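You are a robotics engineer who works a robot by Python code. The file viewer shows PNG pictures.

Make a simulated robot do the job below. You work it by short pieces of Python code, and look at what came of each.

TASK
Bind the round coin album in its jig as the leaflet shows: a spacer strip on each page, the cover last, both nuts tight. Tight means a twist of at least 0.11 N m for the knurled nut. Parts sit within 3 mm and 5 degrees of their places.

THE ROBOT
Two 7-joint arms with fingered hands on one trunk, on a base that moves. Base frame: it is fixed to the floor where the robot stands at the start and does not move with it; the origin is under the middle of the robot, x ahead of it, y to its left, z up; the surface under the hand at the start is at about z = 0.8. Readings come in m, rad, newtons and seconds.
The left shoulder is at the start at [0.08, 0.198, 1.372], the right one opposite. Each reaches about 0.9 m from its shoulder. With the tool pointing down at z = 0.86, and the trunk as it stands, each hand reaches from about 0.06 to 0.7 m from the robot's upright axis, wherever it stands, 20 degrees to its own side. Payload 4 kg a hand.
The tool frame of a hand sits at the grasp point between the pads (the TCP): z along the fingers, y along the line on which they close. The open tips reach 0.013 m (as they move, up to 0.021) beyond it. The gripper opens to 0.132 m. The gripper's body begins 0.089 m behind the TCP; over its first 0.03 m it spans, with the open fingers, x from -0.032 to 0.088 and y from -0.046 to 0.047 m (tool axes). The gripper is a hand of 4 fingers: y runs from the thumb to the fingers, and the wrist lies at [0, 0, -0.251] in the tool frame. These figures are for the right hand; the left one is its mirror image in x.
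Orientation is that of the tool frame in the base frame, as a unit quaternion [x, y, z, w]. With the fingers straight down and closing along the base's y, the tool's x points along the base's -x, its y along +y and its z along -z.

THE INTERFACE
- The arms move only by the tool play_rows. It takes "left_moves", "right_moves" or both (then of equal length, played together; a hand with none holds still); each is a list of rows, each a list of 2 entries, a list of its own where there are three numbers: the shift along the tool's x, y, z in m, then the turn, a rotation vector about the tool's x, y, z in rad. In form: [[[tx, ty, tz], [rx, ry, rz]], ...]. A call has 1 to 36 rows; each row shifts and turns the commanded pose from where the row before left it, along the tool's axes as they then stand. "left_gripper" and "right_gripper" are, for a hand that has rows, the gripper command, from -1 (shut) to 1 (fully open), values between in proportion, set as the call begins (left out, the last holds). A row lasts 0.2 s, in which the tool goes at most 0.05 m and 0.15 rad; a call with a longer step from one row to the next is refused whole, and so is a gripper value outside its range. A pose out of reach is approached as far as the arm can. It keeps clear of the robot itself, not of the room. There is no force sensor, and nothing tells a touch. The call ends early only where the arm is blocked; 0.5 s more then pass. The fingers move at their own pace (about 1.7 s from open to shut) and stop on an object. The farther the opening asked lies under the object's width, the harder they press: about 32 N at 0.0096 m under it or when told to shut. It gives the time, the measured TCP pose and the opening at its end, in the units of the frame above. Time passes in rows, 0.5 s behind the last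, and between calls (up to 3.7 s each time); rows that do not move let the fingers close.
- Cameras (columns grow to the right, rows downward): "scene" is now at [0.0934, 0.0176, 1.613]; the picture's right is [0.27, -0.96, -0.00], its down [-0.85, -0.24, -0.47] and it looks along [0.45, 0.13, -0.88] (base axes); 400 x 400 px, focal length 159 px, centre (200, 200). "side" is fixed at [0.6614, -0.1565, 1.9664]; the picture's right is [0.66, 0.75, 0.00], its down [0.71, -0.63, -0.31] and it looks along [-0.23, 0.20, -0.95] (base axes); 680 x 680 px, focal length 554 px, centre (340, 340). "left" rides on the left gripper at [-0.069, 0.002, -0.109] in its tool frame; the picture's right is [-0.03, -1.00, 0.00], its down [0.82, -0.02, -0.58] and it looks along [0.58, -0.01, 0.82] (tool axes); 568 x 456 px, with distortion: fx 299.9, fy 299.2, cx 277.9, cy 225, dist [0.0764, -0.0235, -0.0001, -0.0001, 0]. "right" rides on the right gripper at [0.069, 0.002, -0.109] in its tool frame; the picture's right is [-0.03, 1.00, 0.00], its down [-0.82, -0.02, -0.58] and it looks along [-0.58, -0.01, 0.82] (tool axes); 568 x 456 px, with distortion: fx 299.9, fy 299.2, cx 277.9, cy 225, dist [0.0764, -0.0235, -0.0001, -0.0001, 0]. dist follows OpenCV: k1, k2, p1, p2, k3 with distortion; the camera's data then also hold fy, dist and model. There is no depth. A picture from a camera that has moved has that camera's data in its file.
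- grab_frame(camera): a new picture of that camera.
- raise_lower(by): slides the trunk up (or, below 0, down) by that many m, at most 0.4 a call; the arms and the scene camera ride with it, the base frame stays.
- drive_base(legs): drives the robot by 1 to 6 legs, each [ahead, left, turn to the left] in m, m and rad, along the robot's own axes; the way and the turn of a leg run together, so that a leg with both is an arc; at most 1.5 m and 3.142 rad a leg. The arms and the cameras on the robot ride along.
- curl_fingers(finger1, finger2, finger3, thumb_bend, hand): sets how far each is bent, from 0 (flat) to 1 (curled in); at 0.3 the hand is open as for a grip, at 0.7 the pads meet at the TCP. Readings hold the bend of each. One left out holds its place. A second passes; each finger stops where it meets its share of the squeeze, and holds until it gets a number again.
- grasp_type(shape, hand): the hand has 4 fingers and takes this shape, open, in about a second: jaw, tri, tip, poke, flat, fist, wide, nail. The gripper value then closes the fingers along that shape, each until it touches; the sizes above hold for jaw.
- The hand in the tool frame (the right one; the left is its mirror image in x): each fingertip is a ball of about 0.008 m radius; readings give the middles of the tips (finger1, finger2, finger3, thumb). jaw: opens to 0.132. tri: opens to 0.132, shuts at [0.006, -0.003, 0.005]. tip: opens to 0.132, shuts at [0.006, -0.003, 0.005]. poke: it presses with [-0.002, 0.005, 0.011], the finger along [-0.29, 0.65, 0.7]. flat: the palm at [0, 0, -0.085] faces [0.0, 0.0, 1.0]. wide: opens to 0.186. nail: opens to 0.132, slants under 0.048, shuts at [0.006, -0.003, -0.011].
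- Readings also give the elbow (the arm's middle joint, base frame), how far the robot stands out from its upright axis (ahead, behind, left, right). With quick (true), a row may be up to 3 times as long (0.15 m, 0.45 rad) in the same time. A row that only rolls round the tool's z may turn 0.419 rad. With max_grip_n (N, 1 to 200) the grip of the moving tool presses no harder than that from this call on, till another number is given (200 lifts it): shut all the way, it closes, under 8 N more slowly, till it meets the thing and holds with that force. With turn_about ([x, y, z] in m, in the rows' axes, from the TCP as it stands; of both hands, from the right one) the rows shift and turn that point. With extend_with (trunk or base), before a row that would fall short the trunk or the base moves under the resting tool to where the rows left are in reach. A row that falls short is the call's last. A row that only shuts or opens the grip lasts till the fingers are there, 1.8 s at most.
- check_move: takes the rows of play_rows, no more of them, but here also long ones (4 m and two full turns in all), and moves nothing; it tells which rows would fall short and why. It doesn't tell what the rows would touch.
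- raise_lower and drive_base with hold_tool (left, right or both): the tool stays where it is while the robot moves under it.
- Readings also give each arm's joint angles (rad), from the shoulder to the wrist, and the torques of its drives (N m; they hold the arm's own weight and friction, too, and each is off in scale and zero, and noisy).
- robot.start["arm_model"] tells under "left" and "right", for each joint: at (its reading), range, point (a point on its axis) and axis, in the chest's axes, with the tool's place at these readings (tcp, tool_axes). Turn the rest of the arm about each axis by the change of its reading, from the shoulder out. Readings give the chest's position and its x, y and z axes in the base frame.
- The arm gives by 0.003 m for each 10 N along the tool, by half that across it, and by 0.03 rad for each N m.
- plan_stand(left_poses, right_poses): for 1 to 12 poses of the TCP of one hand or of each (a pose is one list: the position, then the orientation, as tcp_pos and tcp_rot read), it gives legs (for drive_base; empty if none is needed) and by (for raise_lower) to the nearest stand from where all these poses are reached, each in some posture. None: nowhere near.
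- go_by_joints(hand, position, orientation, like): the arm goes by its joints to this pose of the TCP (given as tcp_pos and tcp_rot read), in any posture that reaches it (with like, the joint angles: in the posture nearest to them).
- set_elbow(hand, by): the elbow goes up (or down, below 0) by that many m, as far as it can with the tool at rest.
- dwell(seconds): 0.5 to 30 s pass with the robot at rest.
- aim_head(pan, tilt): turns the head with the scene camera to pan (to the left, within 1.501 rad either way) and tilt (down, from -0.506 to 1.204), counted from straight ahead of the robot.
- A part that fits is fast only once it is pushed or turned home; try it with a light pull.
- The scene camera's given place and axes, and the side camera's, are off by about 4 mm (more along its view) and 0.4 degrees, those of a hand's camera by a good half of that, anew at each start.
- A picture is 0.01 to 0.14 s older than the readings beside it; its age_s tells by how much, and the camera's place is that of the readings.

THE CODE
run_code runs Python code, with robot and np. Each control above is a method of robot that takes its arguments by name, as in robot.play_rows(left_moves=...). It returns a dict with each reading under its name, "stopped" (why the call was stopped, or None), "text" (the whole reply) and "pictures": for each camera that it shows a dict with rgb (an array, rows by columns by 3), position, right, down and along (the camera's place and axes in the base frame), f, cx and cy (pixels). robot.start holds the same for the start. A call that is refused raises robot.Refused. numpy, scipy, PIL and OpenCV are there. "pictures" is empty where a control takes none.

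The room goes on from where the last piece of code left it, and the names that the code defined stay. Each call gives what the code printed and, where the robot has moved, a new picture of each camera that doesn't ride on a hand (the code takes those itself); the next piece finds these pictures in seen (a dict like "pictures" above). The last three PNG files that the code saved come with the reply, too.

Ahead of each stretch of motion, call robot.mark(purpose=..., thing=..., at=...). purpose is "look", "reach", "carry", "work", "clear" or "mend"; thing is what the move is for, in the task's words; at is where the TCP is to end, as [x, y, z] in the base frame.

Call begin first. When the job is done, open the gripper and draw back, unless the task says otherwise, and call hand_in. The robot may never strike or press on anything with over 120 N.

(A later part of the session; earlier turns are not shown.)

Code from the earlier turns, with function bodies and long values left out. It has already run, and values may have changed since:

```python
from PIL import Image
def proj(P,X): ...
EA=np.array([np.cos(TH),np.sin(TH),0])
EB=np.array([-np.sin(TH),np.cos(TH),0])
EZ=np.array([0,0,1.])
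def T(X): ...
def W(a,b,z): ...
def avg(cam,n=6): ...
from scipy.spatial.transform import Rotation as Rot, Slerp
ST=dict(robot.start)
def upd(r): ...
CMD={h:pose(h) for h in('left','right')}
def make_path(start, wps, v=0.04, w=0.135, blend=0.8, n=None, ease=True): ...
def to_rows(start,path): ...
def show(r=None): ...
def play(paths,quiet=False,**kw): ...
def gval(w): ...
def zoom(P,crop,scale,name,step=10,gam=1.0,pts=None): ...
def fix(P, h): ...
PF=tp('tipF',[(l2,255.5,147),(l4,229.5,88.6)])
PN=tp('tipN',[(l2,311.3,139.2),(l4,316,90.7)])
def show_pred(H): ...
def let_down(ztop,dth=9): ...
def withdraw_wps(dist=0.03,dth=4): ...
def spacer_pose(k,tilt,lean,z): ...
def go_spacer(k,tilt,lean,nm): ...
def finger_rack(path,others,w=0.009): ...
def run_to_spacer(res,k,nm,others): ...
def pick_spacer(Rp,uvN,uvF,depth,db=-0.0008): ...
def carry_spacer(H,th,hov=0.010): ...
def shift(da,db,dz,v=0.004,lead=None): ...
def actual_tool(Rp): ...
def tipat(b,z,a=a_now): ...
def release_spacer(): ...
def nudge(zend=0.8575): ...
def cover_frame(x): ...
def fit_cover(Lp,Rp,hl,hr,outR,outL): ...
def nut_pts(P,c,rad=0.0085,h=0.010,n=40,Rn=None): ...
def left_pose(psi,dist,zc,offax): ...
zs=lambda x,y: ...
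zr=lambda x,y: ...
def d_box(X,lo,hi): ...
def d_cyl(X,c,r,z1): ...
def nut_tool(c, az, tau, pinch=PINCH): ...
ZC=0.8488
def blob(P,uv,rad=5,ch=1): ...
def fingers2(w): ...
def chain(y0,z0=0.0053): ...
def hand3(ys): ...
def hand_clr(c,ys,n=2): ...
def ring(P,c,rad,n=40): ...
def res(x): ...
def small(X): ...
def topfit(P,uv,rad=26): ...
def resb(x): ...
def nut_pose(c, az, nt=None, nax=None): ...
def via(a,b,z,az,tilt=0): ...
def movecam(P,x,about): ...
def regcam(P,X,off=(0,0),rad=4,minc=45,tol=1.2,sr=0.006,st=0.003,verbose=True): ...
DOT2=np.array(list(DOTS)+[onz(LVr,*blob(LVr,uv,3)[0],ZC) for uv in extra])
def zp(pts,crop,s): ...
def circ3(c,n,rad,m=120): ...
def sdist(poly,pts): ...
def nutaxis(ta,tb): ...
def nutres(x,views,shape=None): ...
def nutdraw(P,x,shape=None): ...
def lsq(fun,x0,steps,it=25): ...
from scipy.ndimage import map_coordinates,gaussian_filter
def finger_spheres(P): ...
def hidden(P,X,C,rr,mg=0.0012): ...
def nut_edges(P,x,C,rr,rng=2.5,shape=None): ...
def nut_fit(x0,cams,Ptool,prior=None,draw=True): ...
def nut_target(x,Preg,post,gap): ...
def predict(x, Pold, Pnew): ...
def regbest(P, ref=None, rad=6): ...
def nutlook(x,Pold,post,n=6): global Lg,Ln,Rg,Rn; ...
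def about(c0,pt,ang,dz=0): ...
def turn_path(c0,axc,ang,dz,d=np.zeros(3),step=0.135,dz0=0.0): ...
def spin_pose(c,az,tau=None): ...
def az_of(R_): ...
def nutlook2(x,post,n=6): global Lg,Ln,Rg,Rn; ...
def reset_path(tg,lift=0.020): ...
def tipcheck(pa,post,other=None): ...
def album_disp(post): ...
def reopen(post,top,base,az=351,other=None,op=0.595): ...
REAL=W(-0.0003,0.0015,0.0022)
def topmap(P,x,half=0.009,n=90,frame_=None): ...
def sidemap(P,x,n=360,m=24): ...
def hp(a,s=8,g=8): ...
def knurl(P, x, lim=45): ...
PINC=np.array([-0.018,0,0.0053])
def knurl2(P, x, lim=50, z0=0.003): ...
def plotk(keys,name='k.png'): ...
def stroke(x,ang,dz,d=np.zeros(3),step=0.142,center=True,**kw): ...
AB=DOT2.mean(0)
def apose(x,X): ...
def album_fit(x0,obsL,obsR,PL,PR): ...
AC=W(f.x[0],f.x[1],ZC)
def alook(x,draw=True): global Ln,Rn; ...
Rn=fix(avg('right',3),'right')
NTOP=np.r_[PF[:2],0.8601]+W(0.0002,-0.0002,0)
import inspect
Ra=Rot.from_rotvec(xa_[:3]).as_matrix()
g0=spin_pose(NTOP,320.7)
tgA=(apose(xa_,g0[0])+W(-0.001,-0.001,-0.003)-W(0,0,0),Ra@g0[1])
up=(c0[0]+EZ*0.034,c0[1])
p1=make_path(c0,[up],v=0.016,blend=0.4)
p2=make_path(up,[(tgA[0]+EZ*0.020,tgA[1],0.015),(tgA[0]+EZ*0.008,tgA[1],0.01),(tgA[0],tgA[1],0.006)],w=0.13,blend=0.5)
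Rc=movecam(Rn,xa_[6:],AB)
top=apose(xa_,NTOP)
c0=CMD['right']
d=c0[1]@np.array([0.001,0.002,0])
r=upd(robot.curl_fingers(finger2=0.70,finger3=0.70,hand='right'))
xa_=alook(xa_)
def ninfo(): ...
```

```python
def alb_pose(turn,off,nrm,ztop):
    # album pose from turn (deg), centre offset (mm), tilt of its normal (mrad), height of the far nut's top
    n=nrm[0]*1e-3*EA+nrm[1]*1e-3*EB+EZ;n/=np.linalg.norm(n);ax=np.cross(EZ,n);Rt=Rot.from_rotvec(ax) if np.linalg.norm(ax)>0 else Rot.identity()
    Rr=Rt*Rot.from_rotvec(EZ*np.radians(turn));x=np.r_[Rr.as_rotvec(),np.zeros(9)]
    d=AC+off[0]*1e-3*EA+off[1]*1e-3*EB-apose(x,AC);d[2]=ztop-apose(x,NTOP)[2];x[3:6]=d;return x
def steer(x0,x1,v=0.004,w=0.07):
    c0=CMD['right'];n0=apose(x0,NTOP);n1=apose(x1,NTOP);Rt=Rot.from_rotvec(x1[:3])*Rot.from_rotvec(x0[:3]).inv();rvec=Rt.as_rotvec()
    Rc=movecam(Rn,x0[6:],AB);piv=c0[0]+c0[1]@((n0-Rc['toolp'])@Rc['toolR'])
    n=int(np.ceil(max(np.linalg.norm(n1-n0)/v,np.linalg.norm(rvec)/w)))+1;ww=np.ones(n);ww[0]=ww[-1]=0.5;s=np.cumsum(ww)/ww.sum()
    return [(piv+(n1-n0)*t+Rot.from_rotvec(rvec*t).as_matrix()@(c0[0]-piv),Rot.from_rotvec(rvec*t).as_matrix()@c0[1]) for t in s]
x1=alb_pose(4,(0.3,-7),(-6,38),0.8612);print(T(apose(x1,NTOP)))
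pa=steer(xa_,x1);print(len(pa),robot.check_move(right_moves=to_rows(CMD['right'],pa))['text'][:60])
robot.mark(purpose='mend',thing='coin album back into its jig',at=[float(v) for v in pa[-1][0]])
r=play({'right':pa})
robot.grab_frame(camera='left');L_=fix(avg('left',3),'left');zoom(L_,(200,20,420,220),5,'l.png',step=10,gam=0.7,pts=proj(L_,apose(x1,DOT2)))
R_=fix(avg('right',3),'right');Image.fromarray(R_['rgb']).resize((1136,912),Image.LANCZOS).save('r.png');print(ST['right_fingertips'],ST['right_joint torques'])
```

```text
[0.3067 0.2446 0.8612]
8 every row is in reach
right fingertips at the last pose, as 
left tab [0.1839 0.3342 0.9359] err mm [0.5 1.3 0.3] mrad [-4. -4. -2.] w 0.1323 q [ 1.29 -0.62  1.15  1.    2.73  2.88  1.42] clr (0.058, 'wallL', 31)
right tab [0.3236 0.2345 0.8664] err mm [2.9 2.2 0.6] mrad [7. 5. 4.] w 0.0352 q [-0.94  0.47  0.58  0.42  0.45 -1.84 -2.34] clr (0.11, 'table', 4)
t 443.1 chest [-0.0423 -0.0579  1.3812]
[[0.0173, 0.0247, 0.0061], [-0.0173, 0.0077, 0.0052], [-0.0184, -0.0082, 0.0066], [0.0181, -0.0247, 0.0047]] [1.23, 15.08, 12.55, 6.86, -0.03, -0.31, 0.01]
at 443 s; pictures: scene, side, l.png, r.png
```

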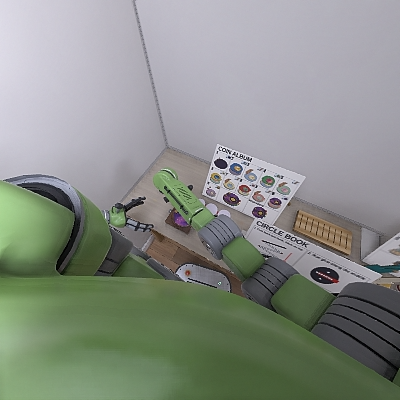

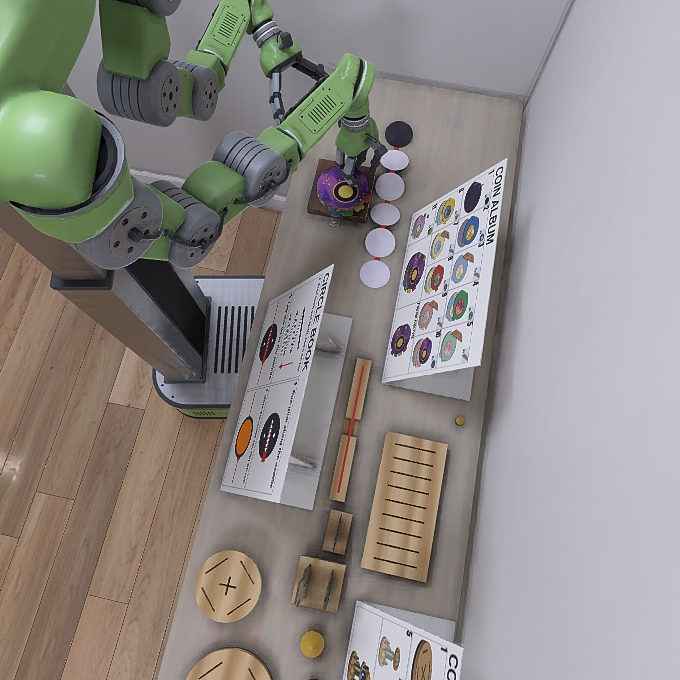

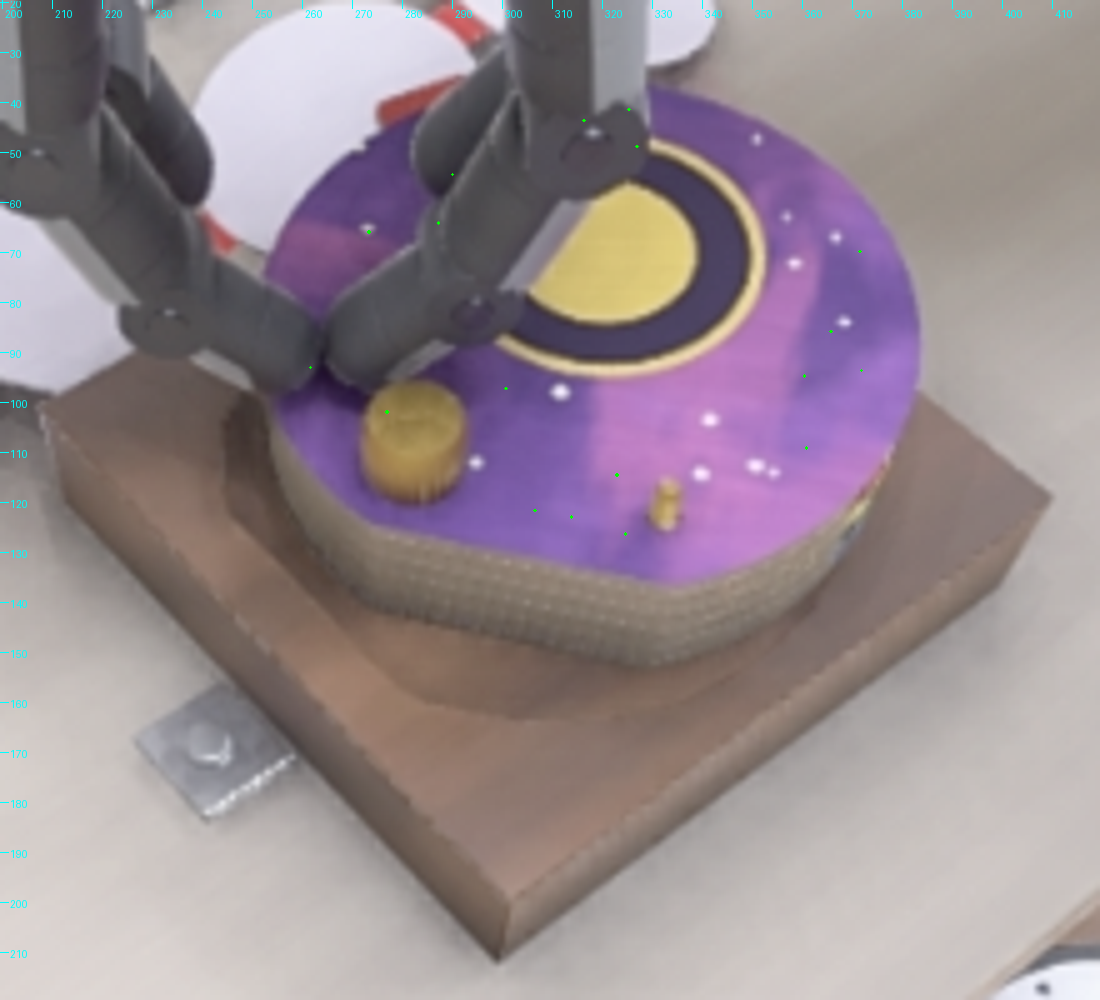

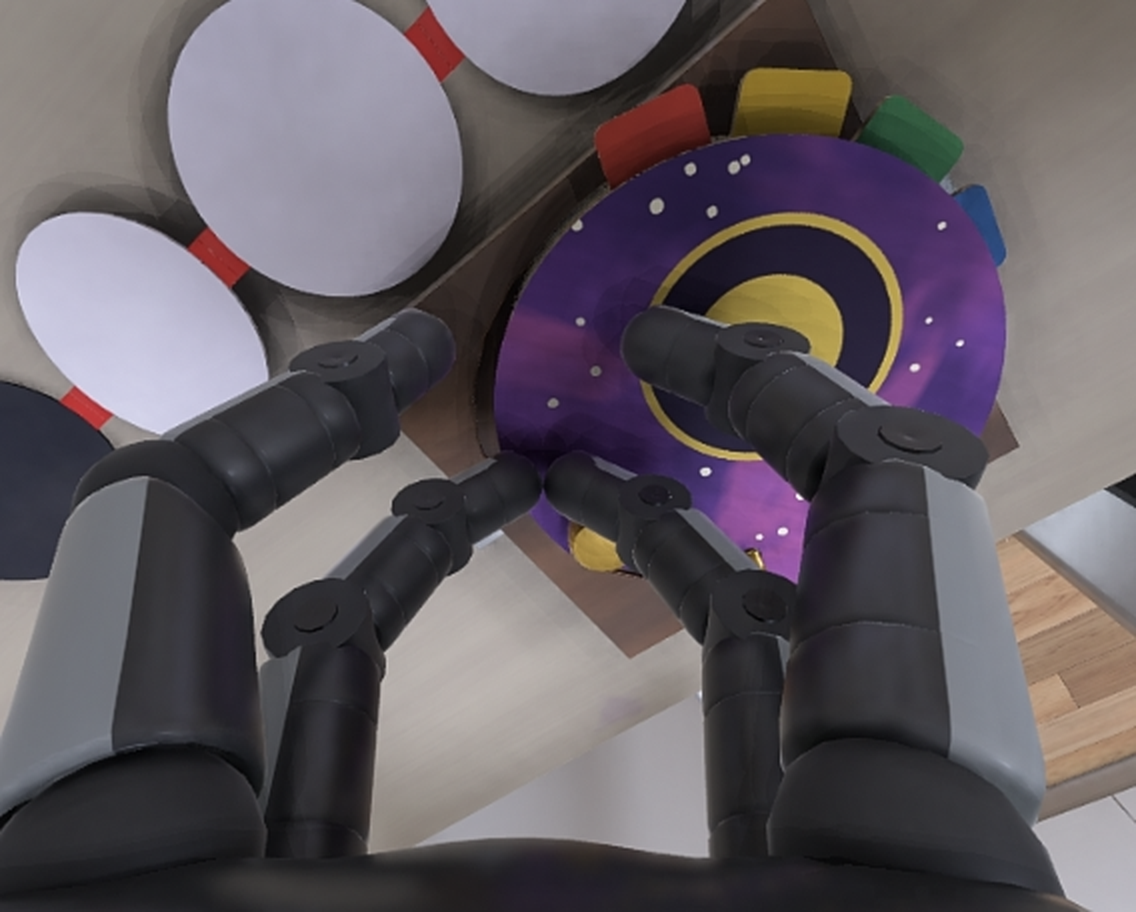

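```python
xa_old=xa_.copy()
def afind(x):
    # coarse search of the album's turn and shift in the left camera
    robot.grab_frame(camera='left');P=fix(avg('left',4),'left');g=gaussian_filter(P['rgb'][...,1].astype(float),1.2)-gaussian_filter(P['rgb'][...,1].astype(float),4.0);best=(-1,None)
    c=apose(x,AC);X0=apose(x,DOT2)
    for th in np.arange(-36,36.1,1.5):
        X=c+(X0-c)@Rot.from_rotvec(EZ*np.radians(th)).as_matrix().T
        for da in np.arange(-0.02,0.0201,0.001):
            db=np.arange(-0.02,0.0201,0.001);XX=X[None]+da*EA+db[:,None,None]*EB;uv=proj(P,XX)
            s=np.clip(map_coordinates(g,[uv[...,1],uv[...,0]],order=1),0,25).sum(1);k=s.argmax()
            if s[k]>best[0]: best=(s[k],(th,da,db[k]))
    th,da,db=best[1];print('coarse',best);Rr=Rot.from_rotvec(EZ*np.radians(th))*Rot.from_rotvec(x[:3]);y=np.r_[Rr.as_rotvec(),np.zeros(3),x[6:]];y[3:6]=c+da*EA+db*EB-apose(y,AC);return y
xa_=alook(afind(xa_));ninfo();
```

```text
coarse (np.float64(264.18836530432867), (np.float64(4.5), np.float64(-0.004999999999999987), np.float64(0.009000000000000025)))
dots 11 13 worst 0.58 | turn 35.78 deg normal mrad [-9.  28.3] centre - nominal mm [  2.84 -10.95   2.54] | centre in tool [-0.0053  0.0476  0.016 ] tq [1.23, 15.08, 12.55, 6.86, -0.03, -0.31, 0.01] w 0.0352
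nut top [0.2847 0.2444 0.8613] in tool [-0.0348  0.0148  0.0009] az 323.9 tips23 [-0.0173  0.0077  0.0052] [-0.0184 -0.0082  0.0066]
at 443 s; pictures: r.png, l.png
```

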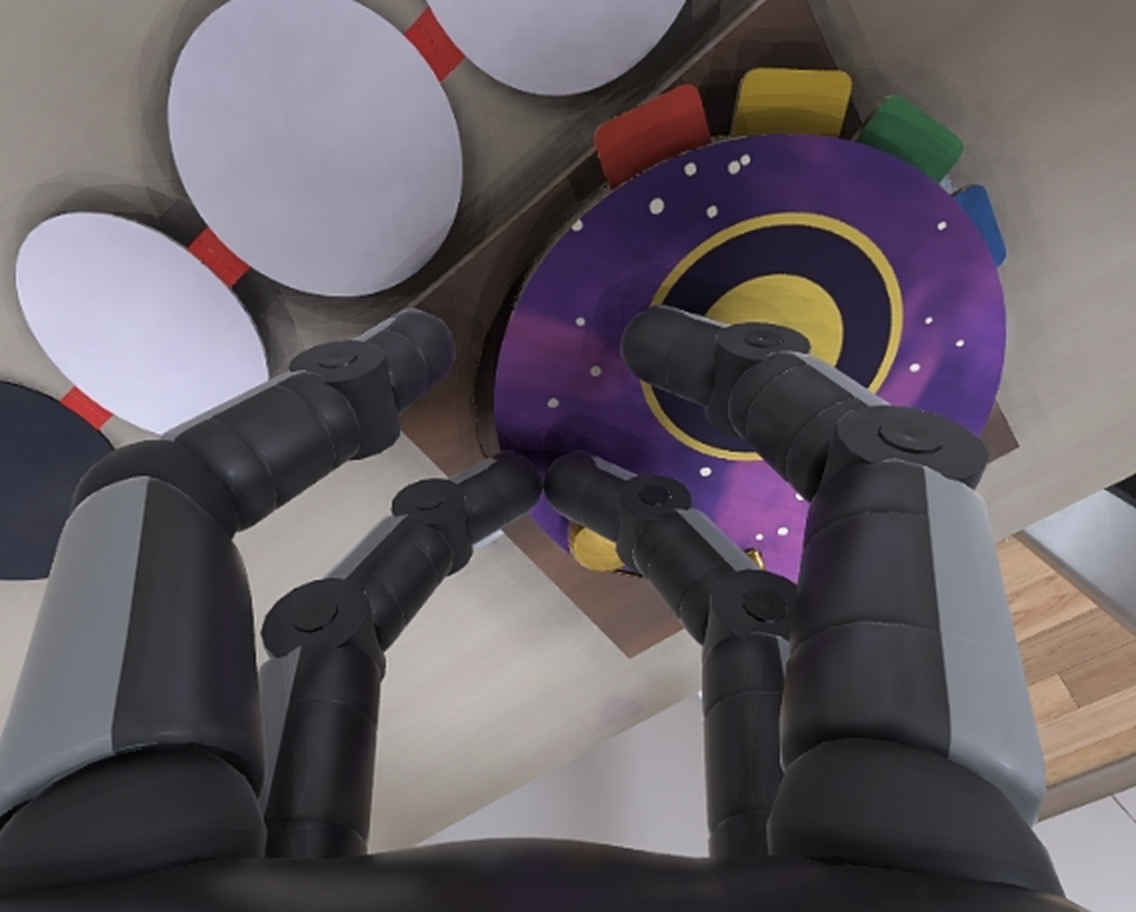

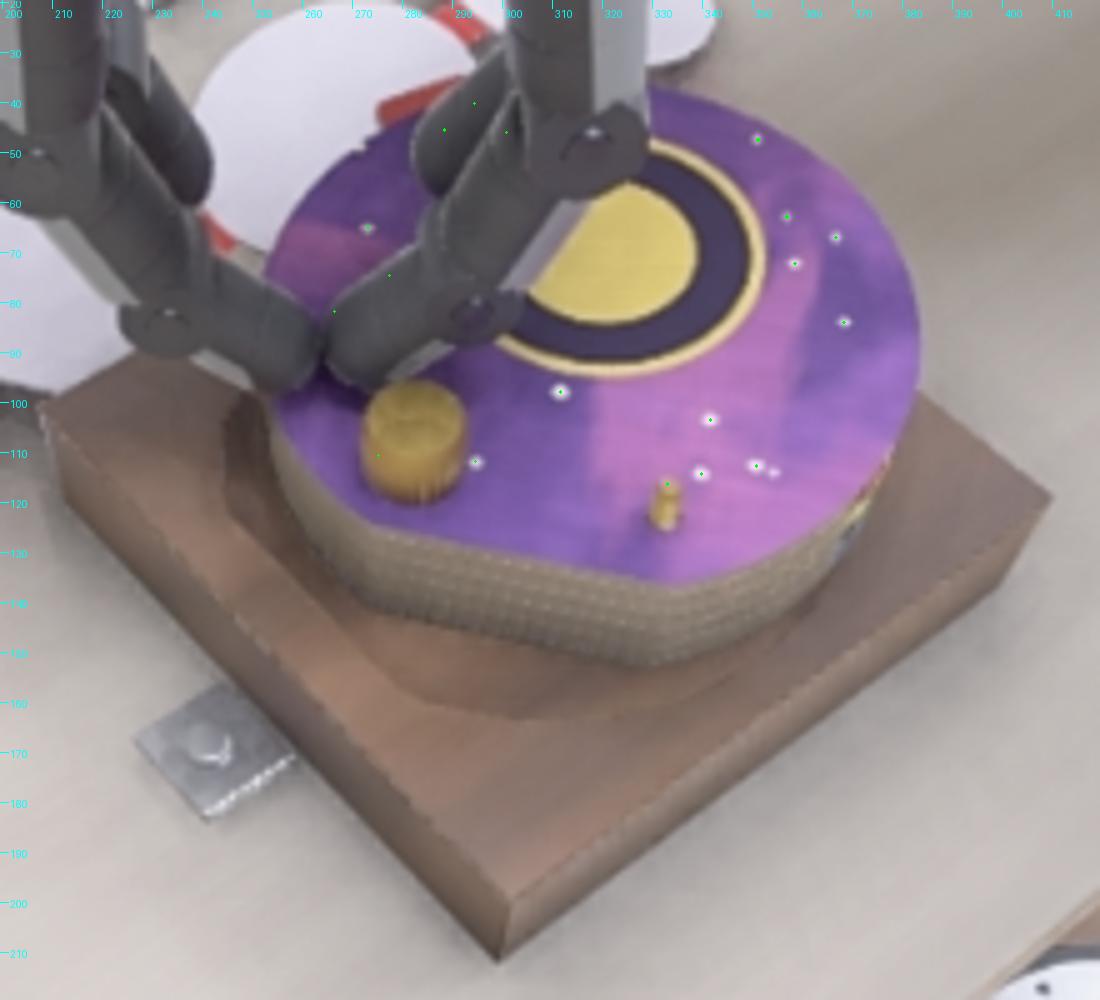

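```python
PNT=PN.copy()
def couple_pts(x,gap=0.0):
    Ra=Rot.from_rotvec(x[:3]).as_matrix();bp=Ra@EB;n=Ra@EZ
    nut=apose(x,np.r_[NTOP[:2],ZC]);post=apose(x,np.r_[PN[:2],ZC])
    return nut+bp*(0.01685+gap)+n*0.0096,post-bp*(0.0091+gap)+n*0.0096
P1,P2=couple_pts(xa_);print(T(P1),T(P2),np.linalg.norm(P1-P2))
M=(P1+P2)/2;M[2]=P2[2];azc=(np.degrees(np.arctan2((P1-P2)@EB,(P1-P2)@EA))-90)%360;print('az',azc)
Rc=movecam(Rn,xa_[6:],AB);off=Rc['toolp']-CMD['right'][0];print('off',T(off))
tg=spin_pose(M-W(0.001,0.001,0.0012),azc+9)
c0=CMD['right'];pa=make_path(c0,[(c0[0]+EZ*0.017+c0[1][:,0]*0.002,c0[1],0.009),(tg[0]+EZ*0.016,tg[1],0.014),(tg[0],tg[1],0.006)],w=0.12,blend=0.4)
nut=apose(xa_,NTOP);post=apose(xa_,PN)
for i,(p,R_) in enumerate(pa):
    y=min(0.0254,0.008+0.008*(i+1));X=p+W(0.001,0.001,0.0012)+np.array([[0.018,0.025,0.0053],[-0.018,y,0.0053],[-0.018,-y,0.0053],[0.018,-0.025,0.0053]])@R_.T
    d=lambda c,r_:np.hypot(np.maximum(np.linalg.norm((X-c)[:,:2],axis=1)-r_,0),np.maximum(X[:,2]-c[2],0))-0.008
    print(i,np.round(1000*d(nut,0.00885),1),np.round(1000*d(post,0.002),1),np.round(X[1,2],4))
print(robot.check_move(right_moves=to_rows(c0,pa))['text'][:60])
```

```text
[0.2749 0.258  0.8591] [0.2543 0.2114 0.8603] 0.050959600064485924
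az 336.1841102945553
off [0.0004 0.0038 0.0011]
0 [40.4  3.4 18.1 50.6] [66.  41.4 68.2 95.9] 0.8636
1 [43.3 10.4 26.6 52.7] [68.6 38.3 76.7 97.6] 0.8724
2 [42.9 14.5 23.3 48.1] [66.3 34.5 72.5 92.8] 0.8771
3 [38.  17.7 12.4 34.7] [57.6 24.7 59.1 79.9] 0.8769
4 [33.9 24.   8.5 22. ] [48.7 16.8 46.9 67.1] 0.8765
5 [30.9 28.5  8.9 13.6] [42.  11.8 39.6 58.3] 0.8743
6 [28.7 27.3  5.4  9. ] [39.5  7.2 37.5 56.3] 0.8686
7 [27.3 26.6  3.4  5.8] [38.   3.7 36.5 55.2] 0.8628
8 [27.  26.5  3.3  5. ] [37.6  2.8 36.3 54.9] 0.8603
every row is in reach
right fingertips at the last pose, as
at 443 s; pictures: scene, side
```

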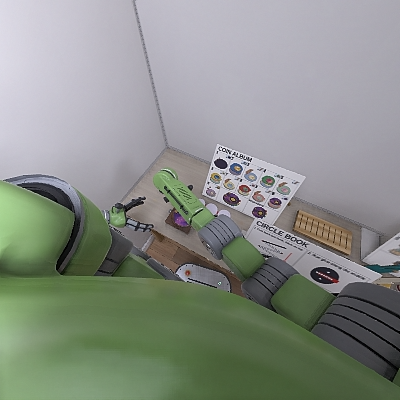

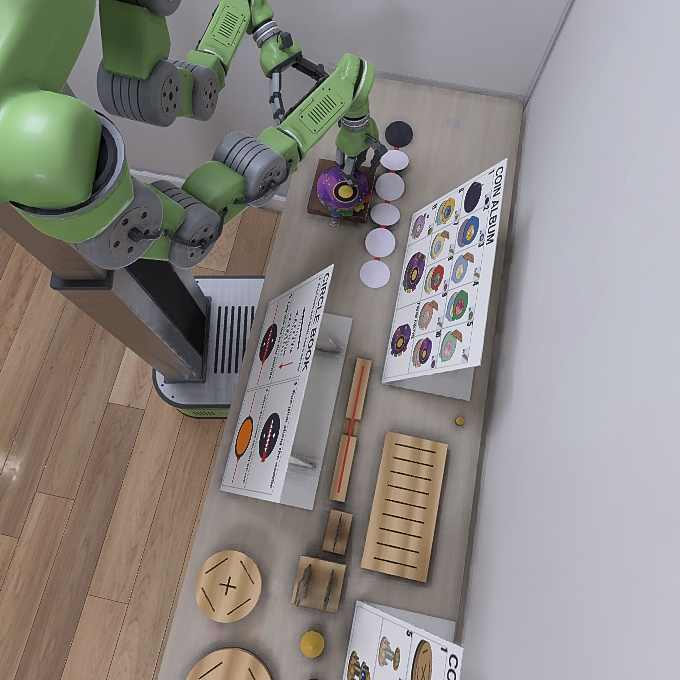

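```python
robot.mark(purpose='mend',thing='coin album (out of its jig), by its nut and post',at=[float(v) for v in pa[-1][0]])
r=play({'right':pa},right_gripper=gval(0.037))
xa_=alook(xa_)
def cinfo():
    Rc=movecam(Rn,xa_[6:],AB);ft=np.array(ST['right_fingertips']);X=Rc['toolp']+ft@Rc['toolR'].T;Ra=Rot.from_rotvec(xa_[:3]).as_matrix();B=np.column_stack([Ra@EA,Ra@EB,Ra@EZ])
    nut=apose(xa_,np.r_[NTOP[:2],ZC]);post=apose(xa_,np.r_[PN[:2],ZC])
    print('az %.1f'%az_of(Rc['toolR']),'album frame mm: f3-nut',np.round(1000*(X[2]-nut)@B,1),'f2-post',np.round(1000*(X[1]-post)@B,1),'thumb-nut',np.round(1000*(X[3]-nut)@B,1),'f1 z',round(1000*(X[0]-nut)@B[:,2],1),'\n tips',ft.tolist(),'off',np.round(1000*T(Rc['toolp']-CMD['right'][0]),1));return Rc,X
cinfo();
```

```text
left tab [0.184  0.3343 0.9359] err mm [0.5 1.4 0.3] mrad [-4. -4. -2.] w 0.1323 q [ 1.29 -0.62  1.15  1.    2.73  2.88  1.42] clr (0.058, 'wallL', 31)
right tab [0.2828 0.2295 0.8667] err mm [2.5 0.3 0.3] mrad [7. 4. 4.] w 0.0358 q [-1.    0.23  0.74  0.6   0.48 -1.88 -2.64] clr (0.109, 'table', 4)
t 445.2 chest [-0.0425 -0.058   1.3812]
dots 9 12 worst 0.76 | turn 35.90 deg normal mrad [-11.8  32.9] centre - nominal mm [  3.65 -12.11   1.25] | centre in tool [0.0161 0.0293 0.0175] tq [1.3, 13.6, 12.41, 6.95, -0.16, -0.15, -0.05] w 0.0358
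az 345.1 album frame mm: f3-nut [-2.  22.3  9.4] f2-post [  1.6 -11.    9.4] thumb-nut [22.  -6.4 15.2] f1 z 12.8 
 tips [[0.0174, 0.0257, 0.0049], [-0.0181, 0.0268, 0.0046], [-0.0185, -0.0254, 0.0062], [0.0193, -0.026, 0.0042]] off [ 0.9  1.7 -0.9]
at 446 s; pictures: scene, side, r.png, l.png
```

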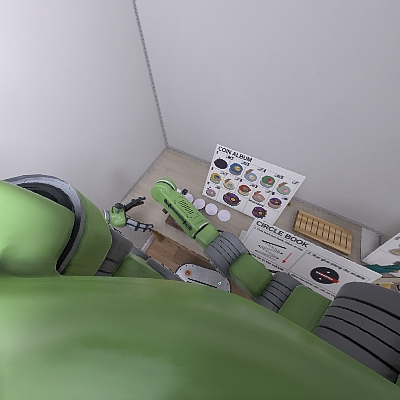

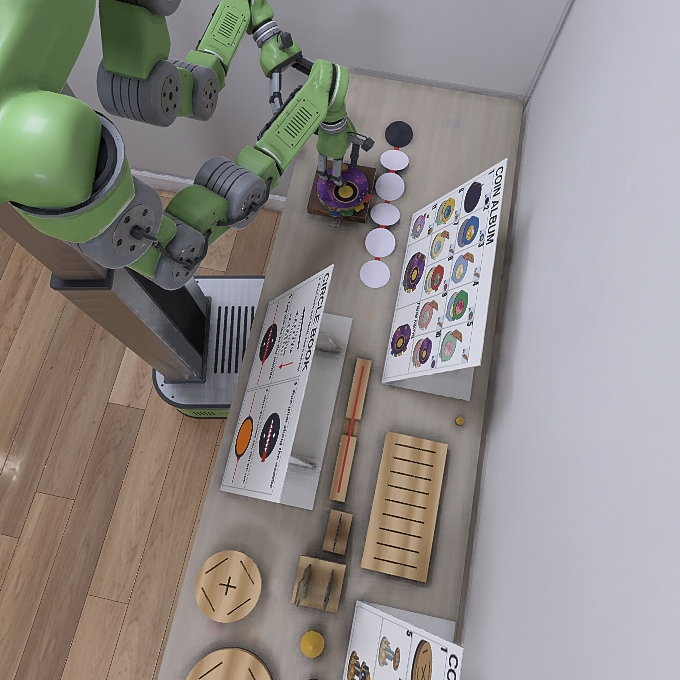

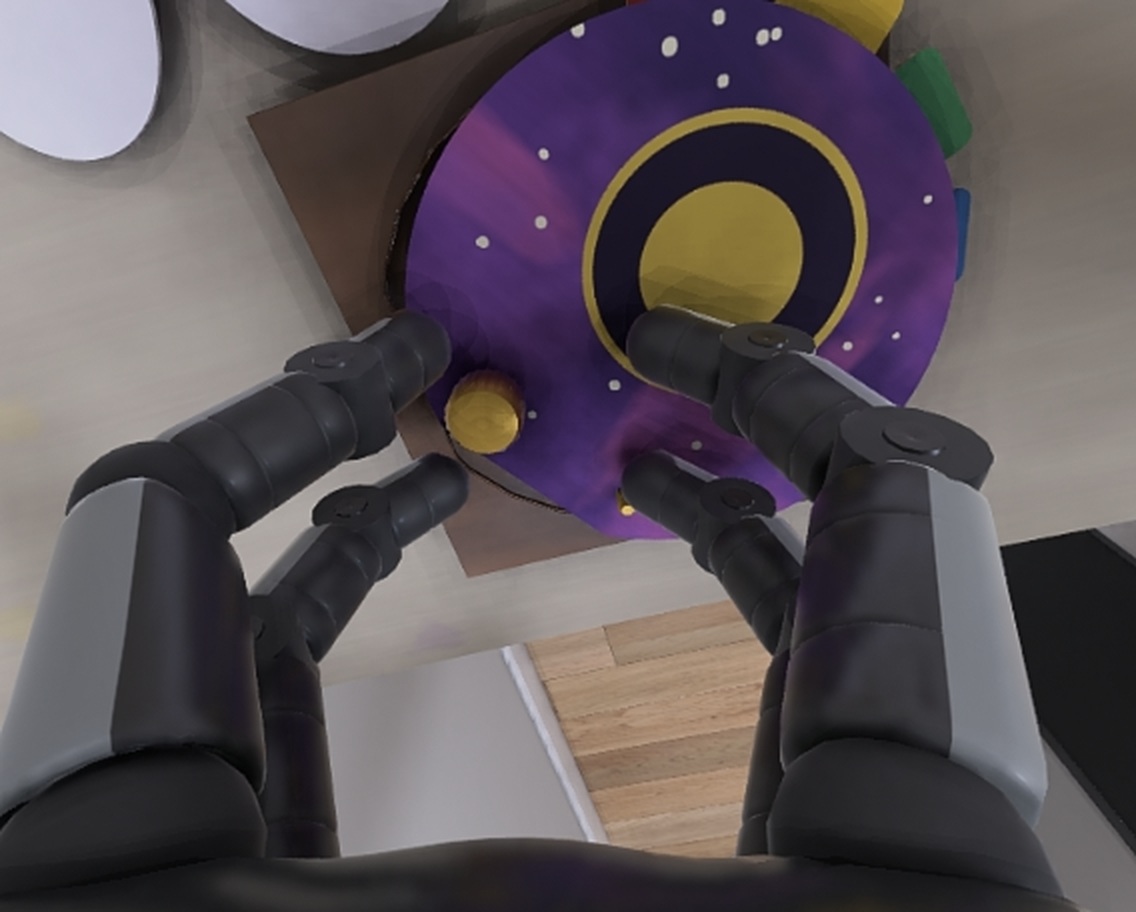

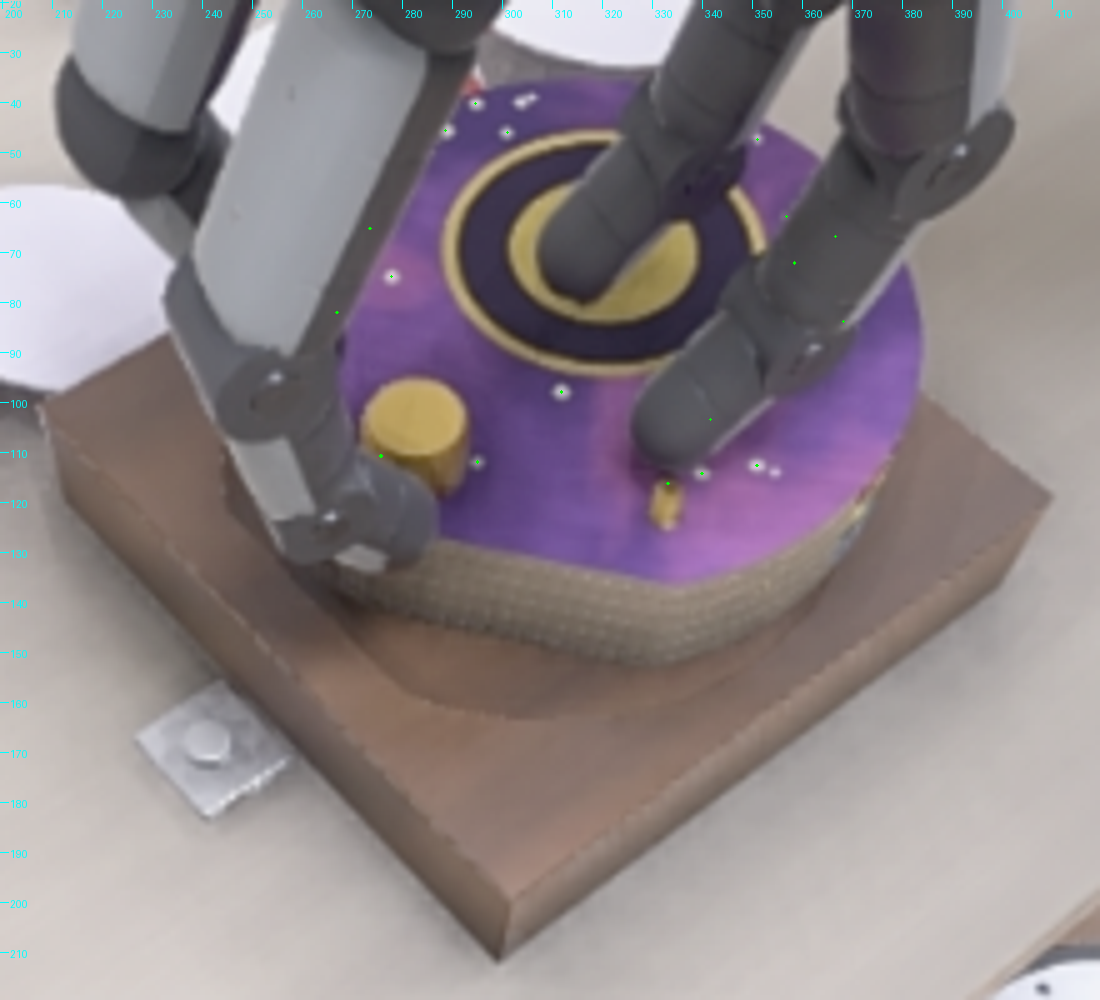

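```python
def couple_tool(x,gap=0.0,z=None):
    # commanded pose that puts finger3 and finger2 on their places at album pose x
    P1,P2=couple_pts(x,gap);ft=np.array(ST['right_fingertips']);m=(ft[1]+ft[2])/2
    az=(np.degrees(np.arctan2((P1-P2)@EB,(P1-P2)@EA))-90)%360;R_=spin_pose(P1,az)[1];M=(P1+P2)/2;M[2]=P2[2] if z is None else z
    return M-R_@m-OFFC,R_
OFFC=W(0.001,0.0018,0.0006)
xs=[alb_pose(t,(2.8+(0.8-2.8)*s,-11+(-7+11)*s),(-9,30),0.8612) for s,t in zip(np.linspace(0,1,4),np.linspace(35.9,16,4))]
c0=CMD['right'];wps=[couple_tool(x,-0.0005) for x in xs];print([np.round(T(w_[0]),4) for w_ in wps],T(c0[0]),[round(az_of(w_[1]),1) for w_ in wps])
pa=make_path(c0,[(w_[0],w_[1],0.004) for w_ in wps],w=0.06,blend=0.5);print(len(pa),robot.check_move(right_moves=to_rows(c0,pa))['text'][:22])
robot.mark(purpose='mend',thing='coin album back into its jig',at=[float(v) for v in pa[-1][0]])
r=play({'right':pa})
xa_=alook(afind(xa_));cinfo();
```

```text
[array([0.2797, 0.2261, 0.867 ]), array([0.2824, 0.2283, 0.8669]), array([0.2852, 0.2302, 0.8667]), array([0.288 , 0.2316, 0.8666])] [0.2803 0.2293 0.8664] [np.float64(335.3), np.float64(328.7), np.float64(322.0), np.float64(315.4)]
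11 every row is in reach

left tab [0.1839 0.3343 0.936 ] err mm [0.4 1.4 0.4] mrad [-4. -4. -2.] w 0.1323 q [ 1.29 -0.62  1.15  1.    2.73  2.88  1.42] clr (0.058, 'wallL', 31)
right tab [0.2891 0.2349 0.8664] err mm [ 1.1  3.3 -0.2] mrad [6. 4. 4.] w 0.0366 q [-0.99  0.36  0.7   0.45  0.49 -1.87 -2.13] clr (0.111, 'table', 4)
t 448.1 chest [-0.0426 -0.0579  1.3812]
coarse (np.float64(247.86942226136978), (np.float64(-4.5), np.float64(-0.0029999999999999853), np.float64(0.005000000000000022)))
dots 11 13 worst 0.64 | turn 30.84 deg normal mrad [-3.2 30.3] centre - nominal mm [ 0.57 -7.24  1.02] | centre in tool [0.0202 0.0233 0.0188] tq [1.5, 14.53, 12.0, 6.62, -0.03, -0.33, -0.03] w 0.0366
az 315.3 album frame mm: f3-nut [17.  10.5 10.3] f2-post [10.  -2.3  9.4] thumb-nut [ 25.  -25.1  15.8] f1 z 13.5 
 tips [[0.0174, 0.0257, 0.0049], [-0.018, 0.0255, 0.0054], [-0.0175, -0.027, 0.006], [0.0193, -0.026, 0.0042]] off [ 0.5  3.5 -0.4]
at 448 s; pictures: scene, side, r.png, l.png
```

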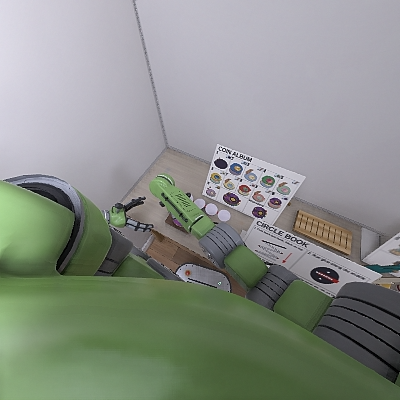

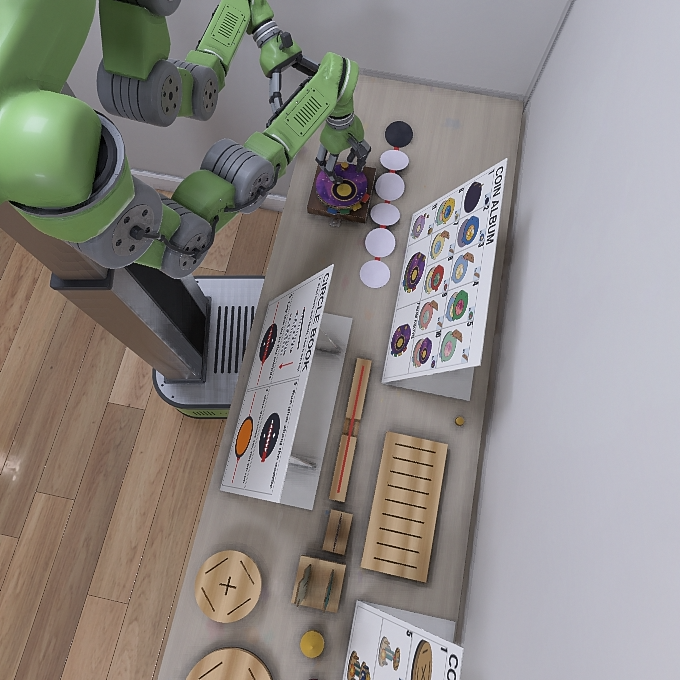

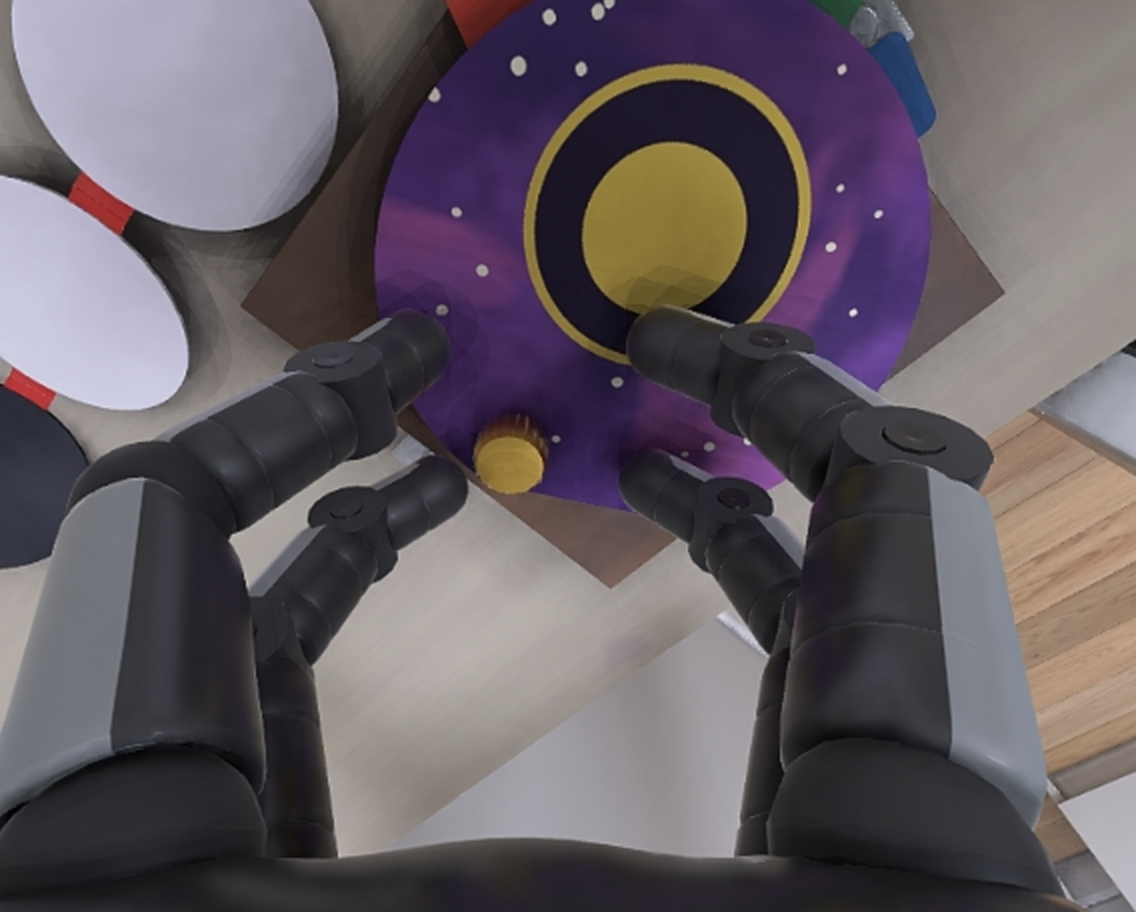

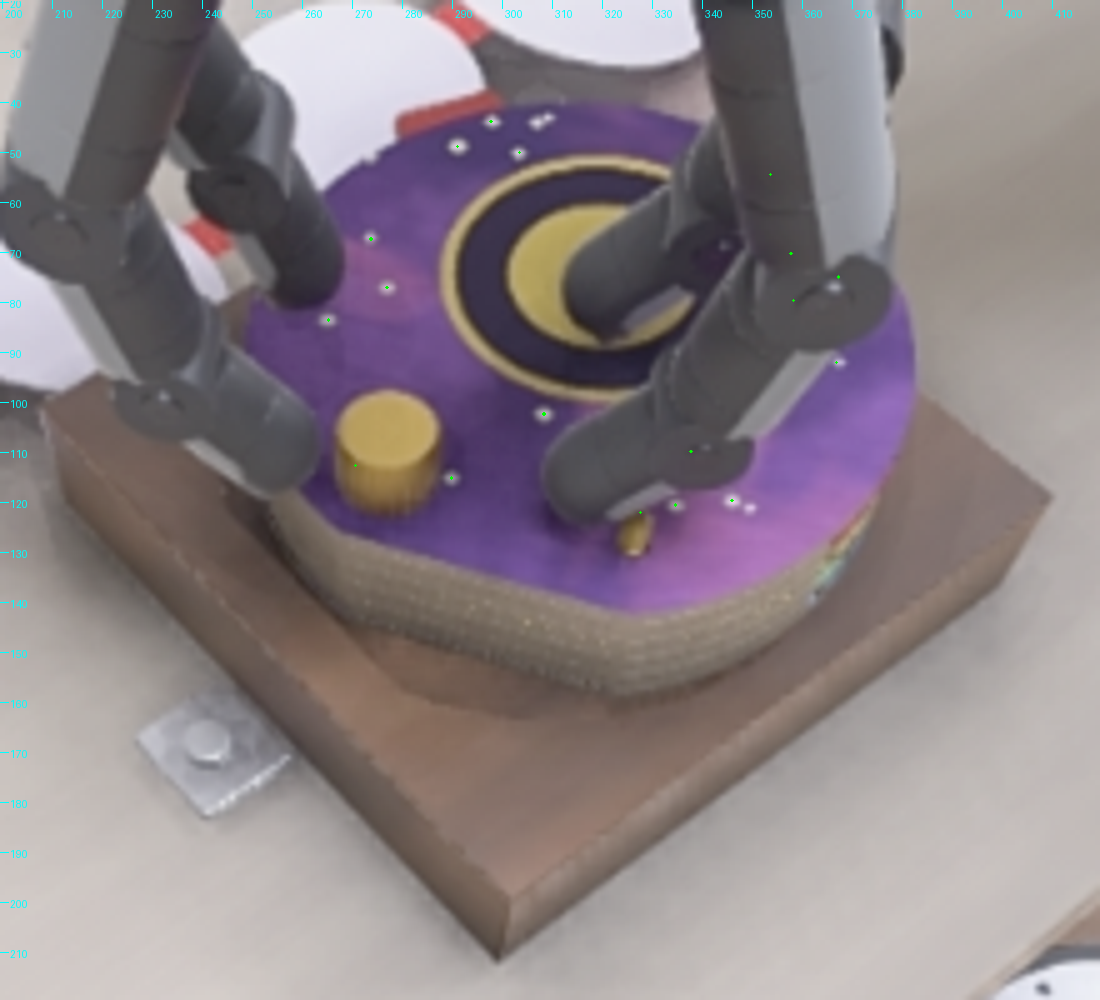

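```python
VN=np.array([-0.0065,0.0]);VP=np.array([0.0088,np.sqrt(0.044**2-0.0153**2)])
def v_tool(x,gap=0.0,h=0.0096):
    # commanded pose: nut in the notch of fingers 2 and 3, post in front of finger 1; gap: degrees turned back about their middle
    Ra=Rot.from_rotvec(x[:3]).as_matrix();n=Ra@EZ
    nut=apose(x,np.r_[NTOP[:2],ZC])+n*h;post=apose(x,np.r_[PN[:2],ZC])+n*h
    e=(post-nut)/np.linalg.norm(post-nut);t=np.r_[VP-VN,0];t/=np.linalg.norm(t);zt=np.array([0,0,1.])
    R_=np.column_stack([e,np.cross(-n,e),-n])@np.column_stack([t,np.cross(zt,t),zt]).T
    R_=Rot.from_rotvec(n*np.radians(gap)).as_matrix()@R_
    return (nut+post)/2-R_@np.r_[(VN+VP)/2,0.0052]-OFFC,R_
OFFC=W(0.0007,0.0022,-0.0002)
tg=v_tool(xa_,8,0.0100);print(T(tg[0]),az_of(tg[1]),T(CMD['right'][0]))
c0=CMD['right'];pa=make_path(c0,[(tg[0],tg[1],0.006)],w=0.09,blend=0.5)
def vcheck(pa,x,ft):
    nut=apose(x,NTOP);post=apose(x,PN);n=Rot.from_rotvec(x[:3]).as_matrix()@EZ
    for i,(p,R_) in enumerate(pa):
        X=p+OFFC+np.array(ft)@R_.T;d=lambda c,r_:np.hypot(np.maximum(np.linalg.norm((X-c)[:,:2],axis=1)-r_,0),np.maximum(X[:,2]-c[2],0))-0.008
        print(i,np.round(1000*d(nut,0.00885),1),np.round(1000*d(post,0.002),1),np.round(1000*(X-apose(x,AC))@n,1))
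vcheck(pa,xa_,ST['right_fingertips']);print(robot.check_move(right_moves=to_rows(c0,pa))['text'][:22])
```

```text
[0.286  0.2427 0.8639] 288.30546718559555 [0.288  0.2316 0.8666]
0 [28.1 17.2  2.8 19.5] [31.   0.6 52.  63.9] [13.4 10.  10.4 15.3]
1 [25.9 15.6  4.9 19.5] [27.3  2.1 54.3 63.5] [12.8  9.9 10.3 14.6]
2 [23.6 14.2  7.  19.2] [23.1  5.3 56.7 62.9] [12.1  9.8 10.1 13.8]
3 [21.4 13.3  9.  18.8] [19.   9.2 58.9 62.1] [11.5  9.8  9.9 13. ]
4 [19.3 12.9 10.8 18.2] [15.  13.6 60.8 61.1] [10.9  9.8  9.6 12.1]
5 [17.5 13.  12.3 17.4] [11.5 17.7 62.4 60. ] [10.5  9.8  9.3 11.3]
6 [17.  13.2 12.8 17.1] [10.3 19.2 63.  59.5] [10.3  9.8  9.2 11. ]
every row is in reach
at 448 s; pictures: scene, side
```

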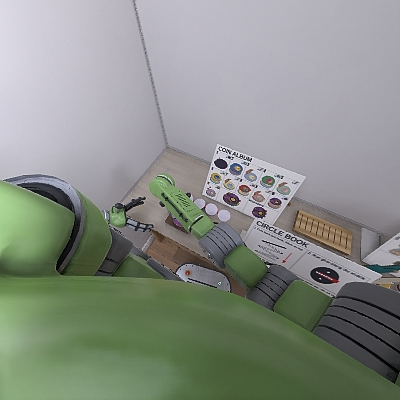

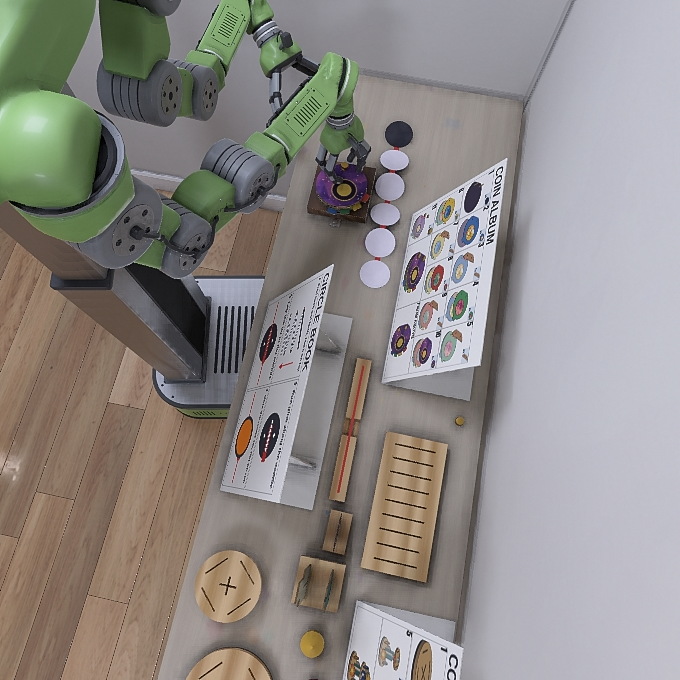

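```python
pa=make_path(c0,[(c0[0]+EZ*0.002-c0[1][:,1]*0.003+(tg[0]-c0[0])*0.2,c0[1],0.005),(tg[0],tg[1],0.006)],w=0.1,blend=0.6)
robot.mark(purpose='mend',thing='coin album (out of its jig), by its nut and post',at=[float(v) for v in pa[-1][0]])
r=play({'right':pa})
xa_=alook(xa_)
def vinfo():
    Rc=movecam(Rn,xa_[6:],AB);ft=np.array(ST['right_fingertips']);X=Rc['toolp']+ft@Rc['toolR'].T;n=Rot.from_rotvec(xa_[:3]).as_matrix()@EZ
    f=lambda P:np.round(1000*(apose(xa_,np.r_[P[:2],ZC+0.008])-Rc['toolp'])@Rc['toolR'],1)
    print('az %.1f'%az_of(Rc['toolR']),'in tool mm: nut',f(NTOP),'post',f(PN),'tips over cover',np.round(1000*(X-apose(xa_,AC))@n,1),'\n tips',np.round(1000*ft,1).tolist(),'off',np.round(1000*T(Rc['toolp']-CMD['right'][0]),1));return Rc,X
vinfo();
```

```text
left tab [0.184  0.3344 0.9358] err mm [0.6 1.4 0.2] mrad [-2. -3. -3.] w 0.1323 q [ 1.29 -0.62  1.15  1.    2.73  2.88  1.42] clr (0.058, 'wallL', 31)
right tab [0.2873 0.2446 0.8645] err mm [1.3 1.9 0.6] mrad [ 5. -2.  6.] w 0.0365 q [-0.96  0.38  0.71  0.38  0.55 -1.81 -1.72] clr (0.109, 'table', 4)
t 450.1 chest [-0.0422 -0.0578  1.3812]
dots 11 9 worst 0.73 | turn 30.66 deg normal mrad [ 0.3 31.9] centre - nominal mm [ 0.21 -6.82  1.35] | centre in tool [0.0407 0.0112 0.0151] tq [1.51, 14.16, 12.68, 6.92, 0.09, -0.26, -0.06] w 0.0365
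az 287.9 in tool mm: nut [-2.8 -1.2  7.3] post [ 6.8 41.7  7. ] tips over cover [10.2  9.8  9.6 11.3] 
 tips [[17.4, 25.7, 4.9], [-18.0, 25.5, 5.4], [-17.5, -27.0, 6.0], [19.3, -26.0, 4.2]] off [-0.2  3.2  0.2]
at 450 s; pictures: scene, side, r.png, l.png
```

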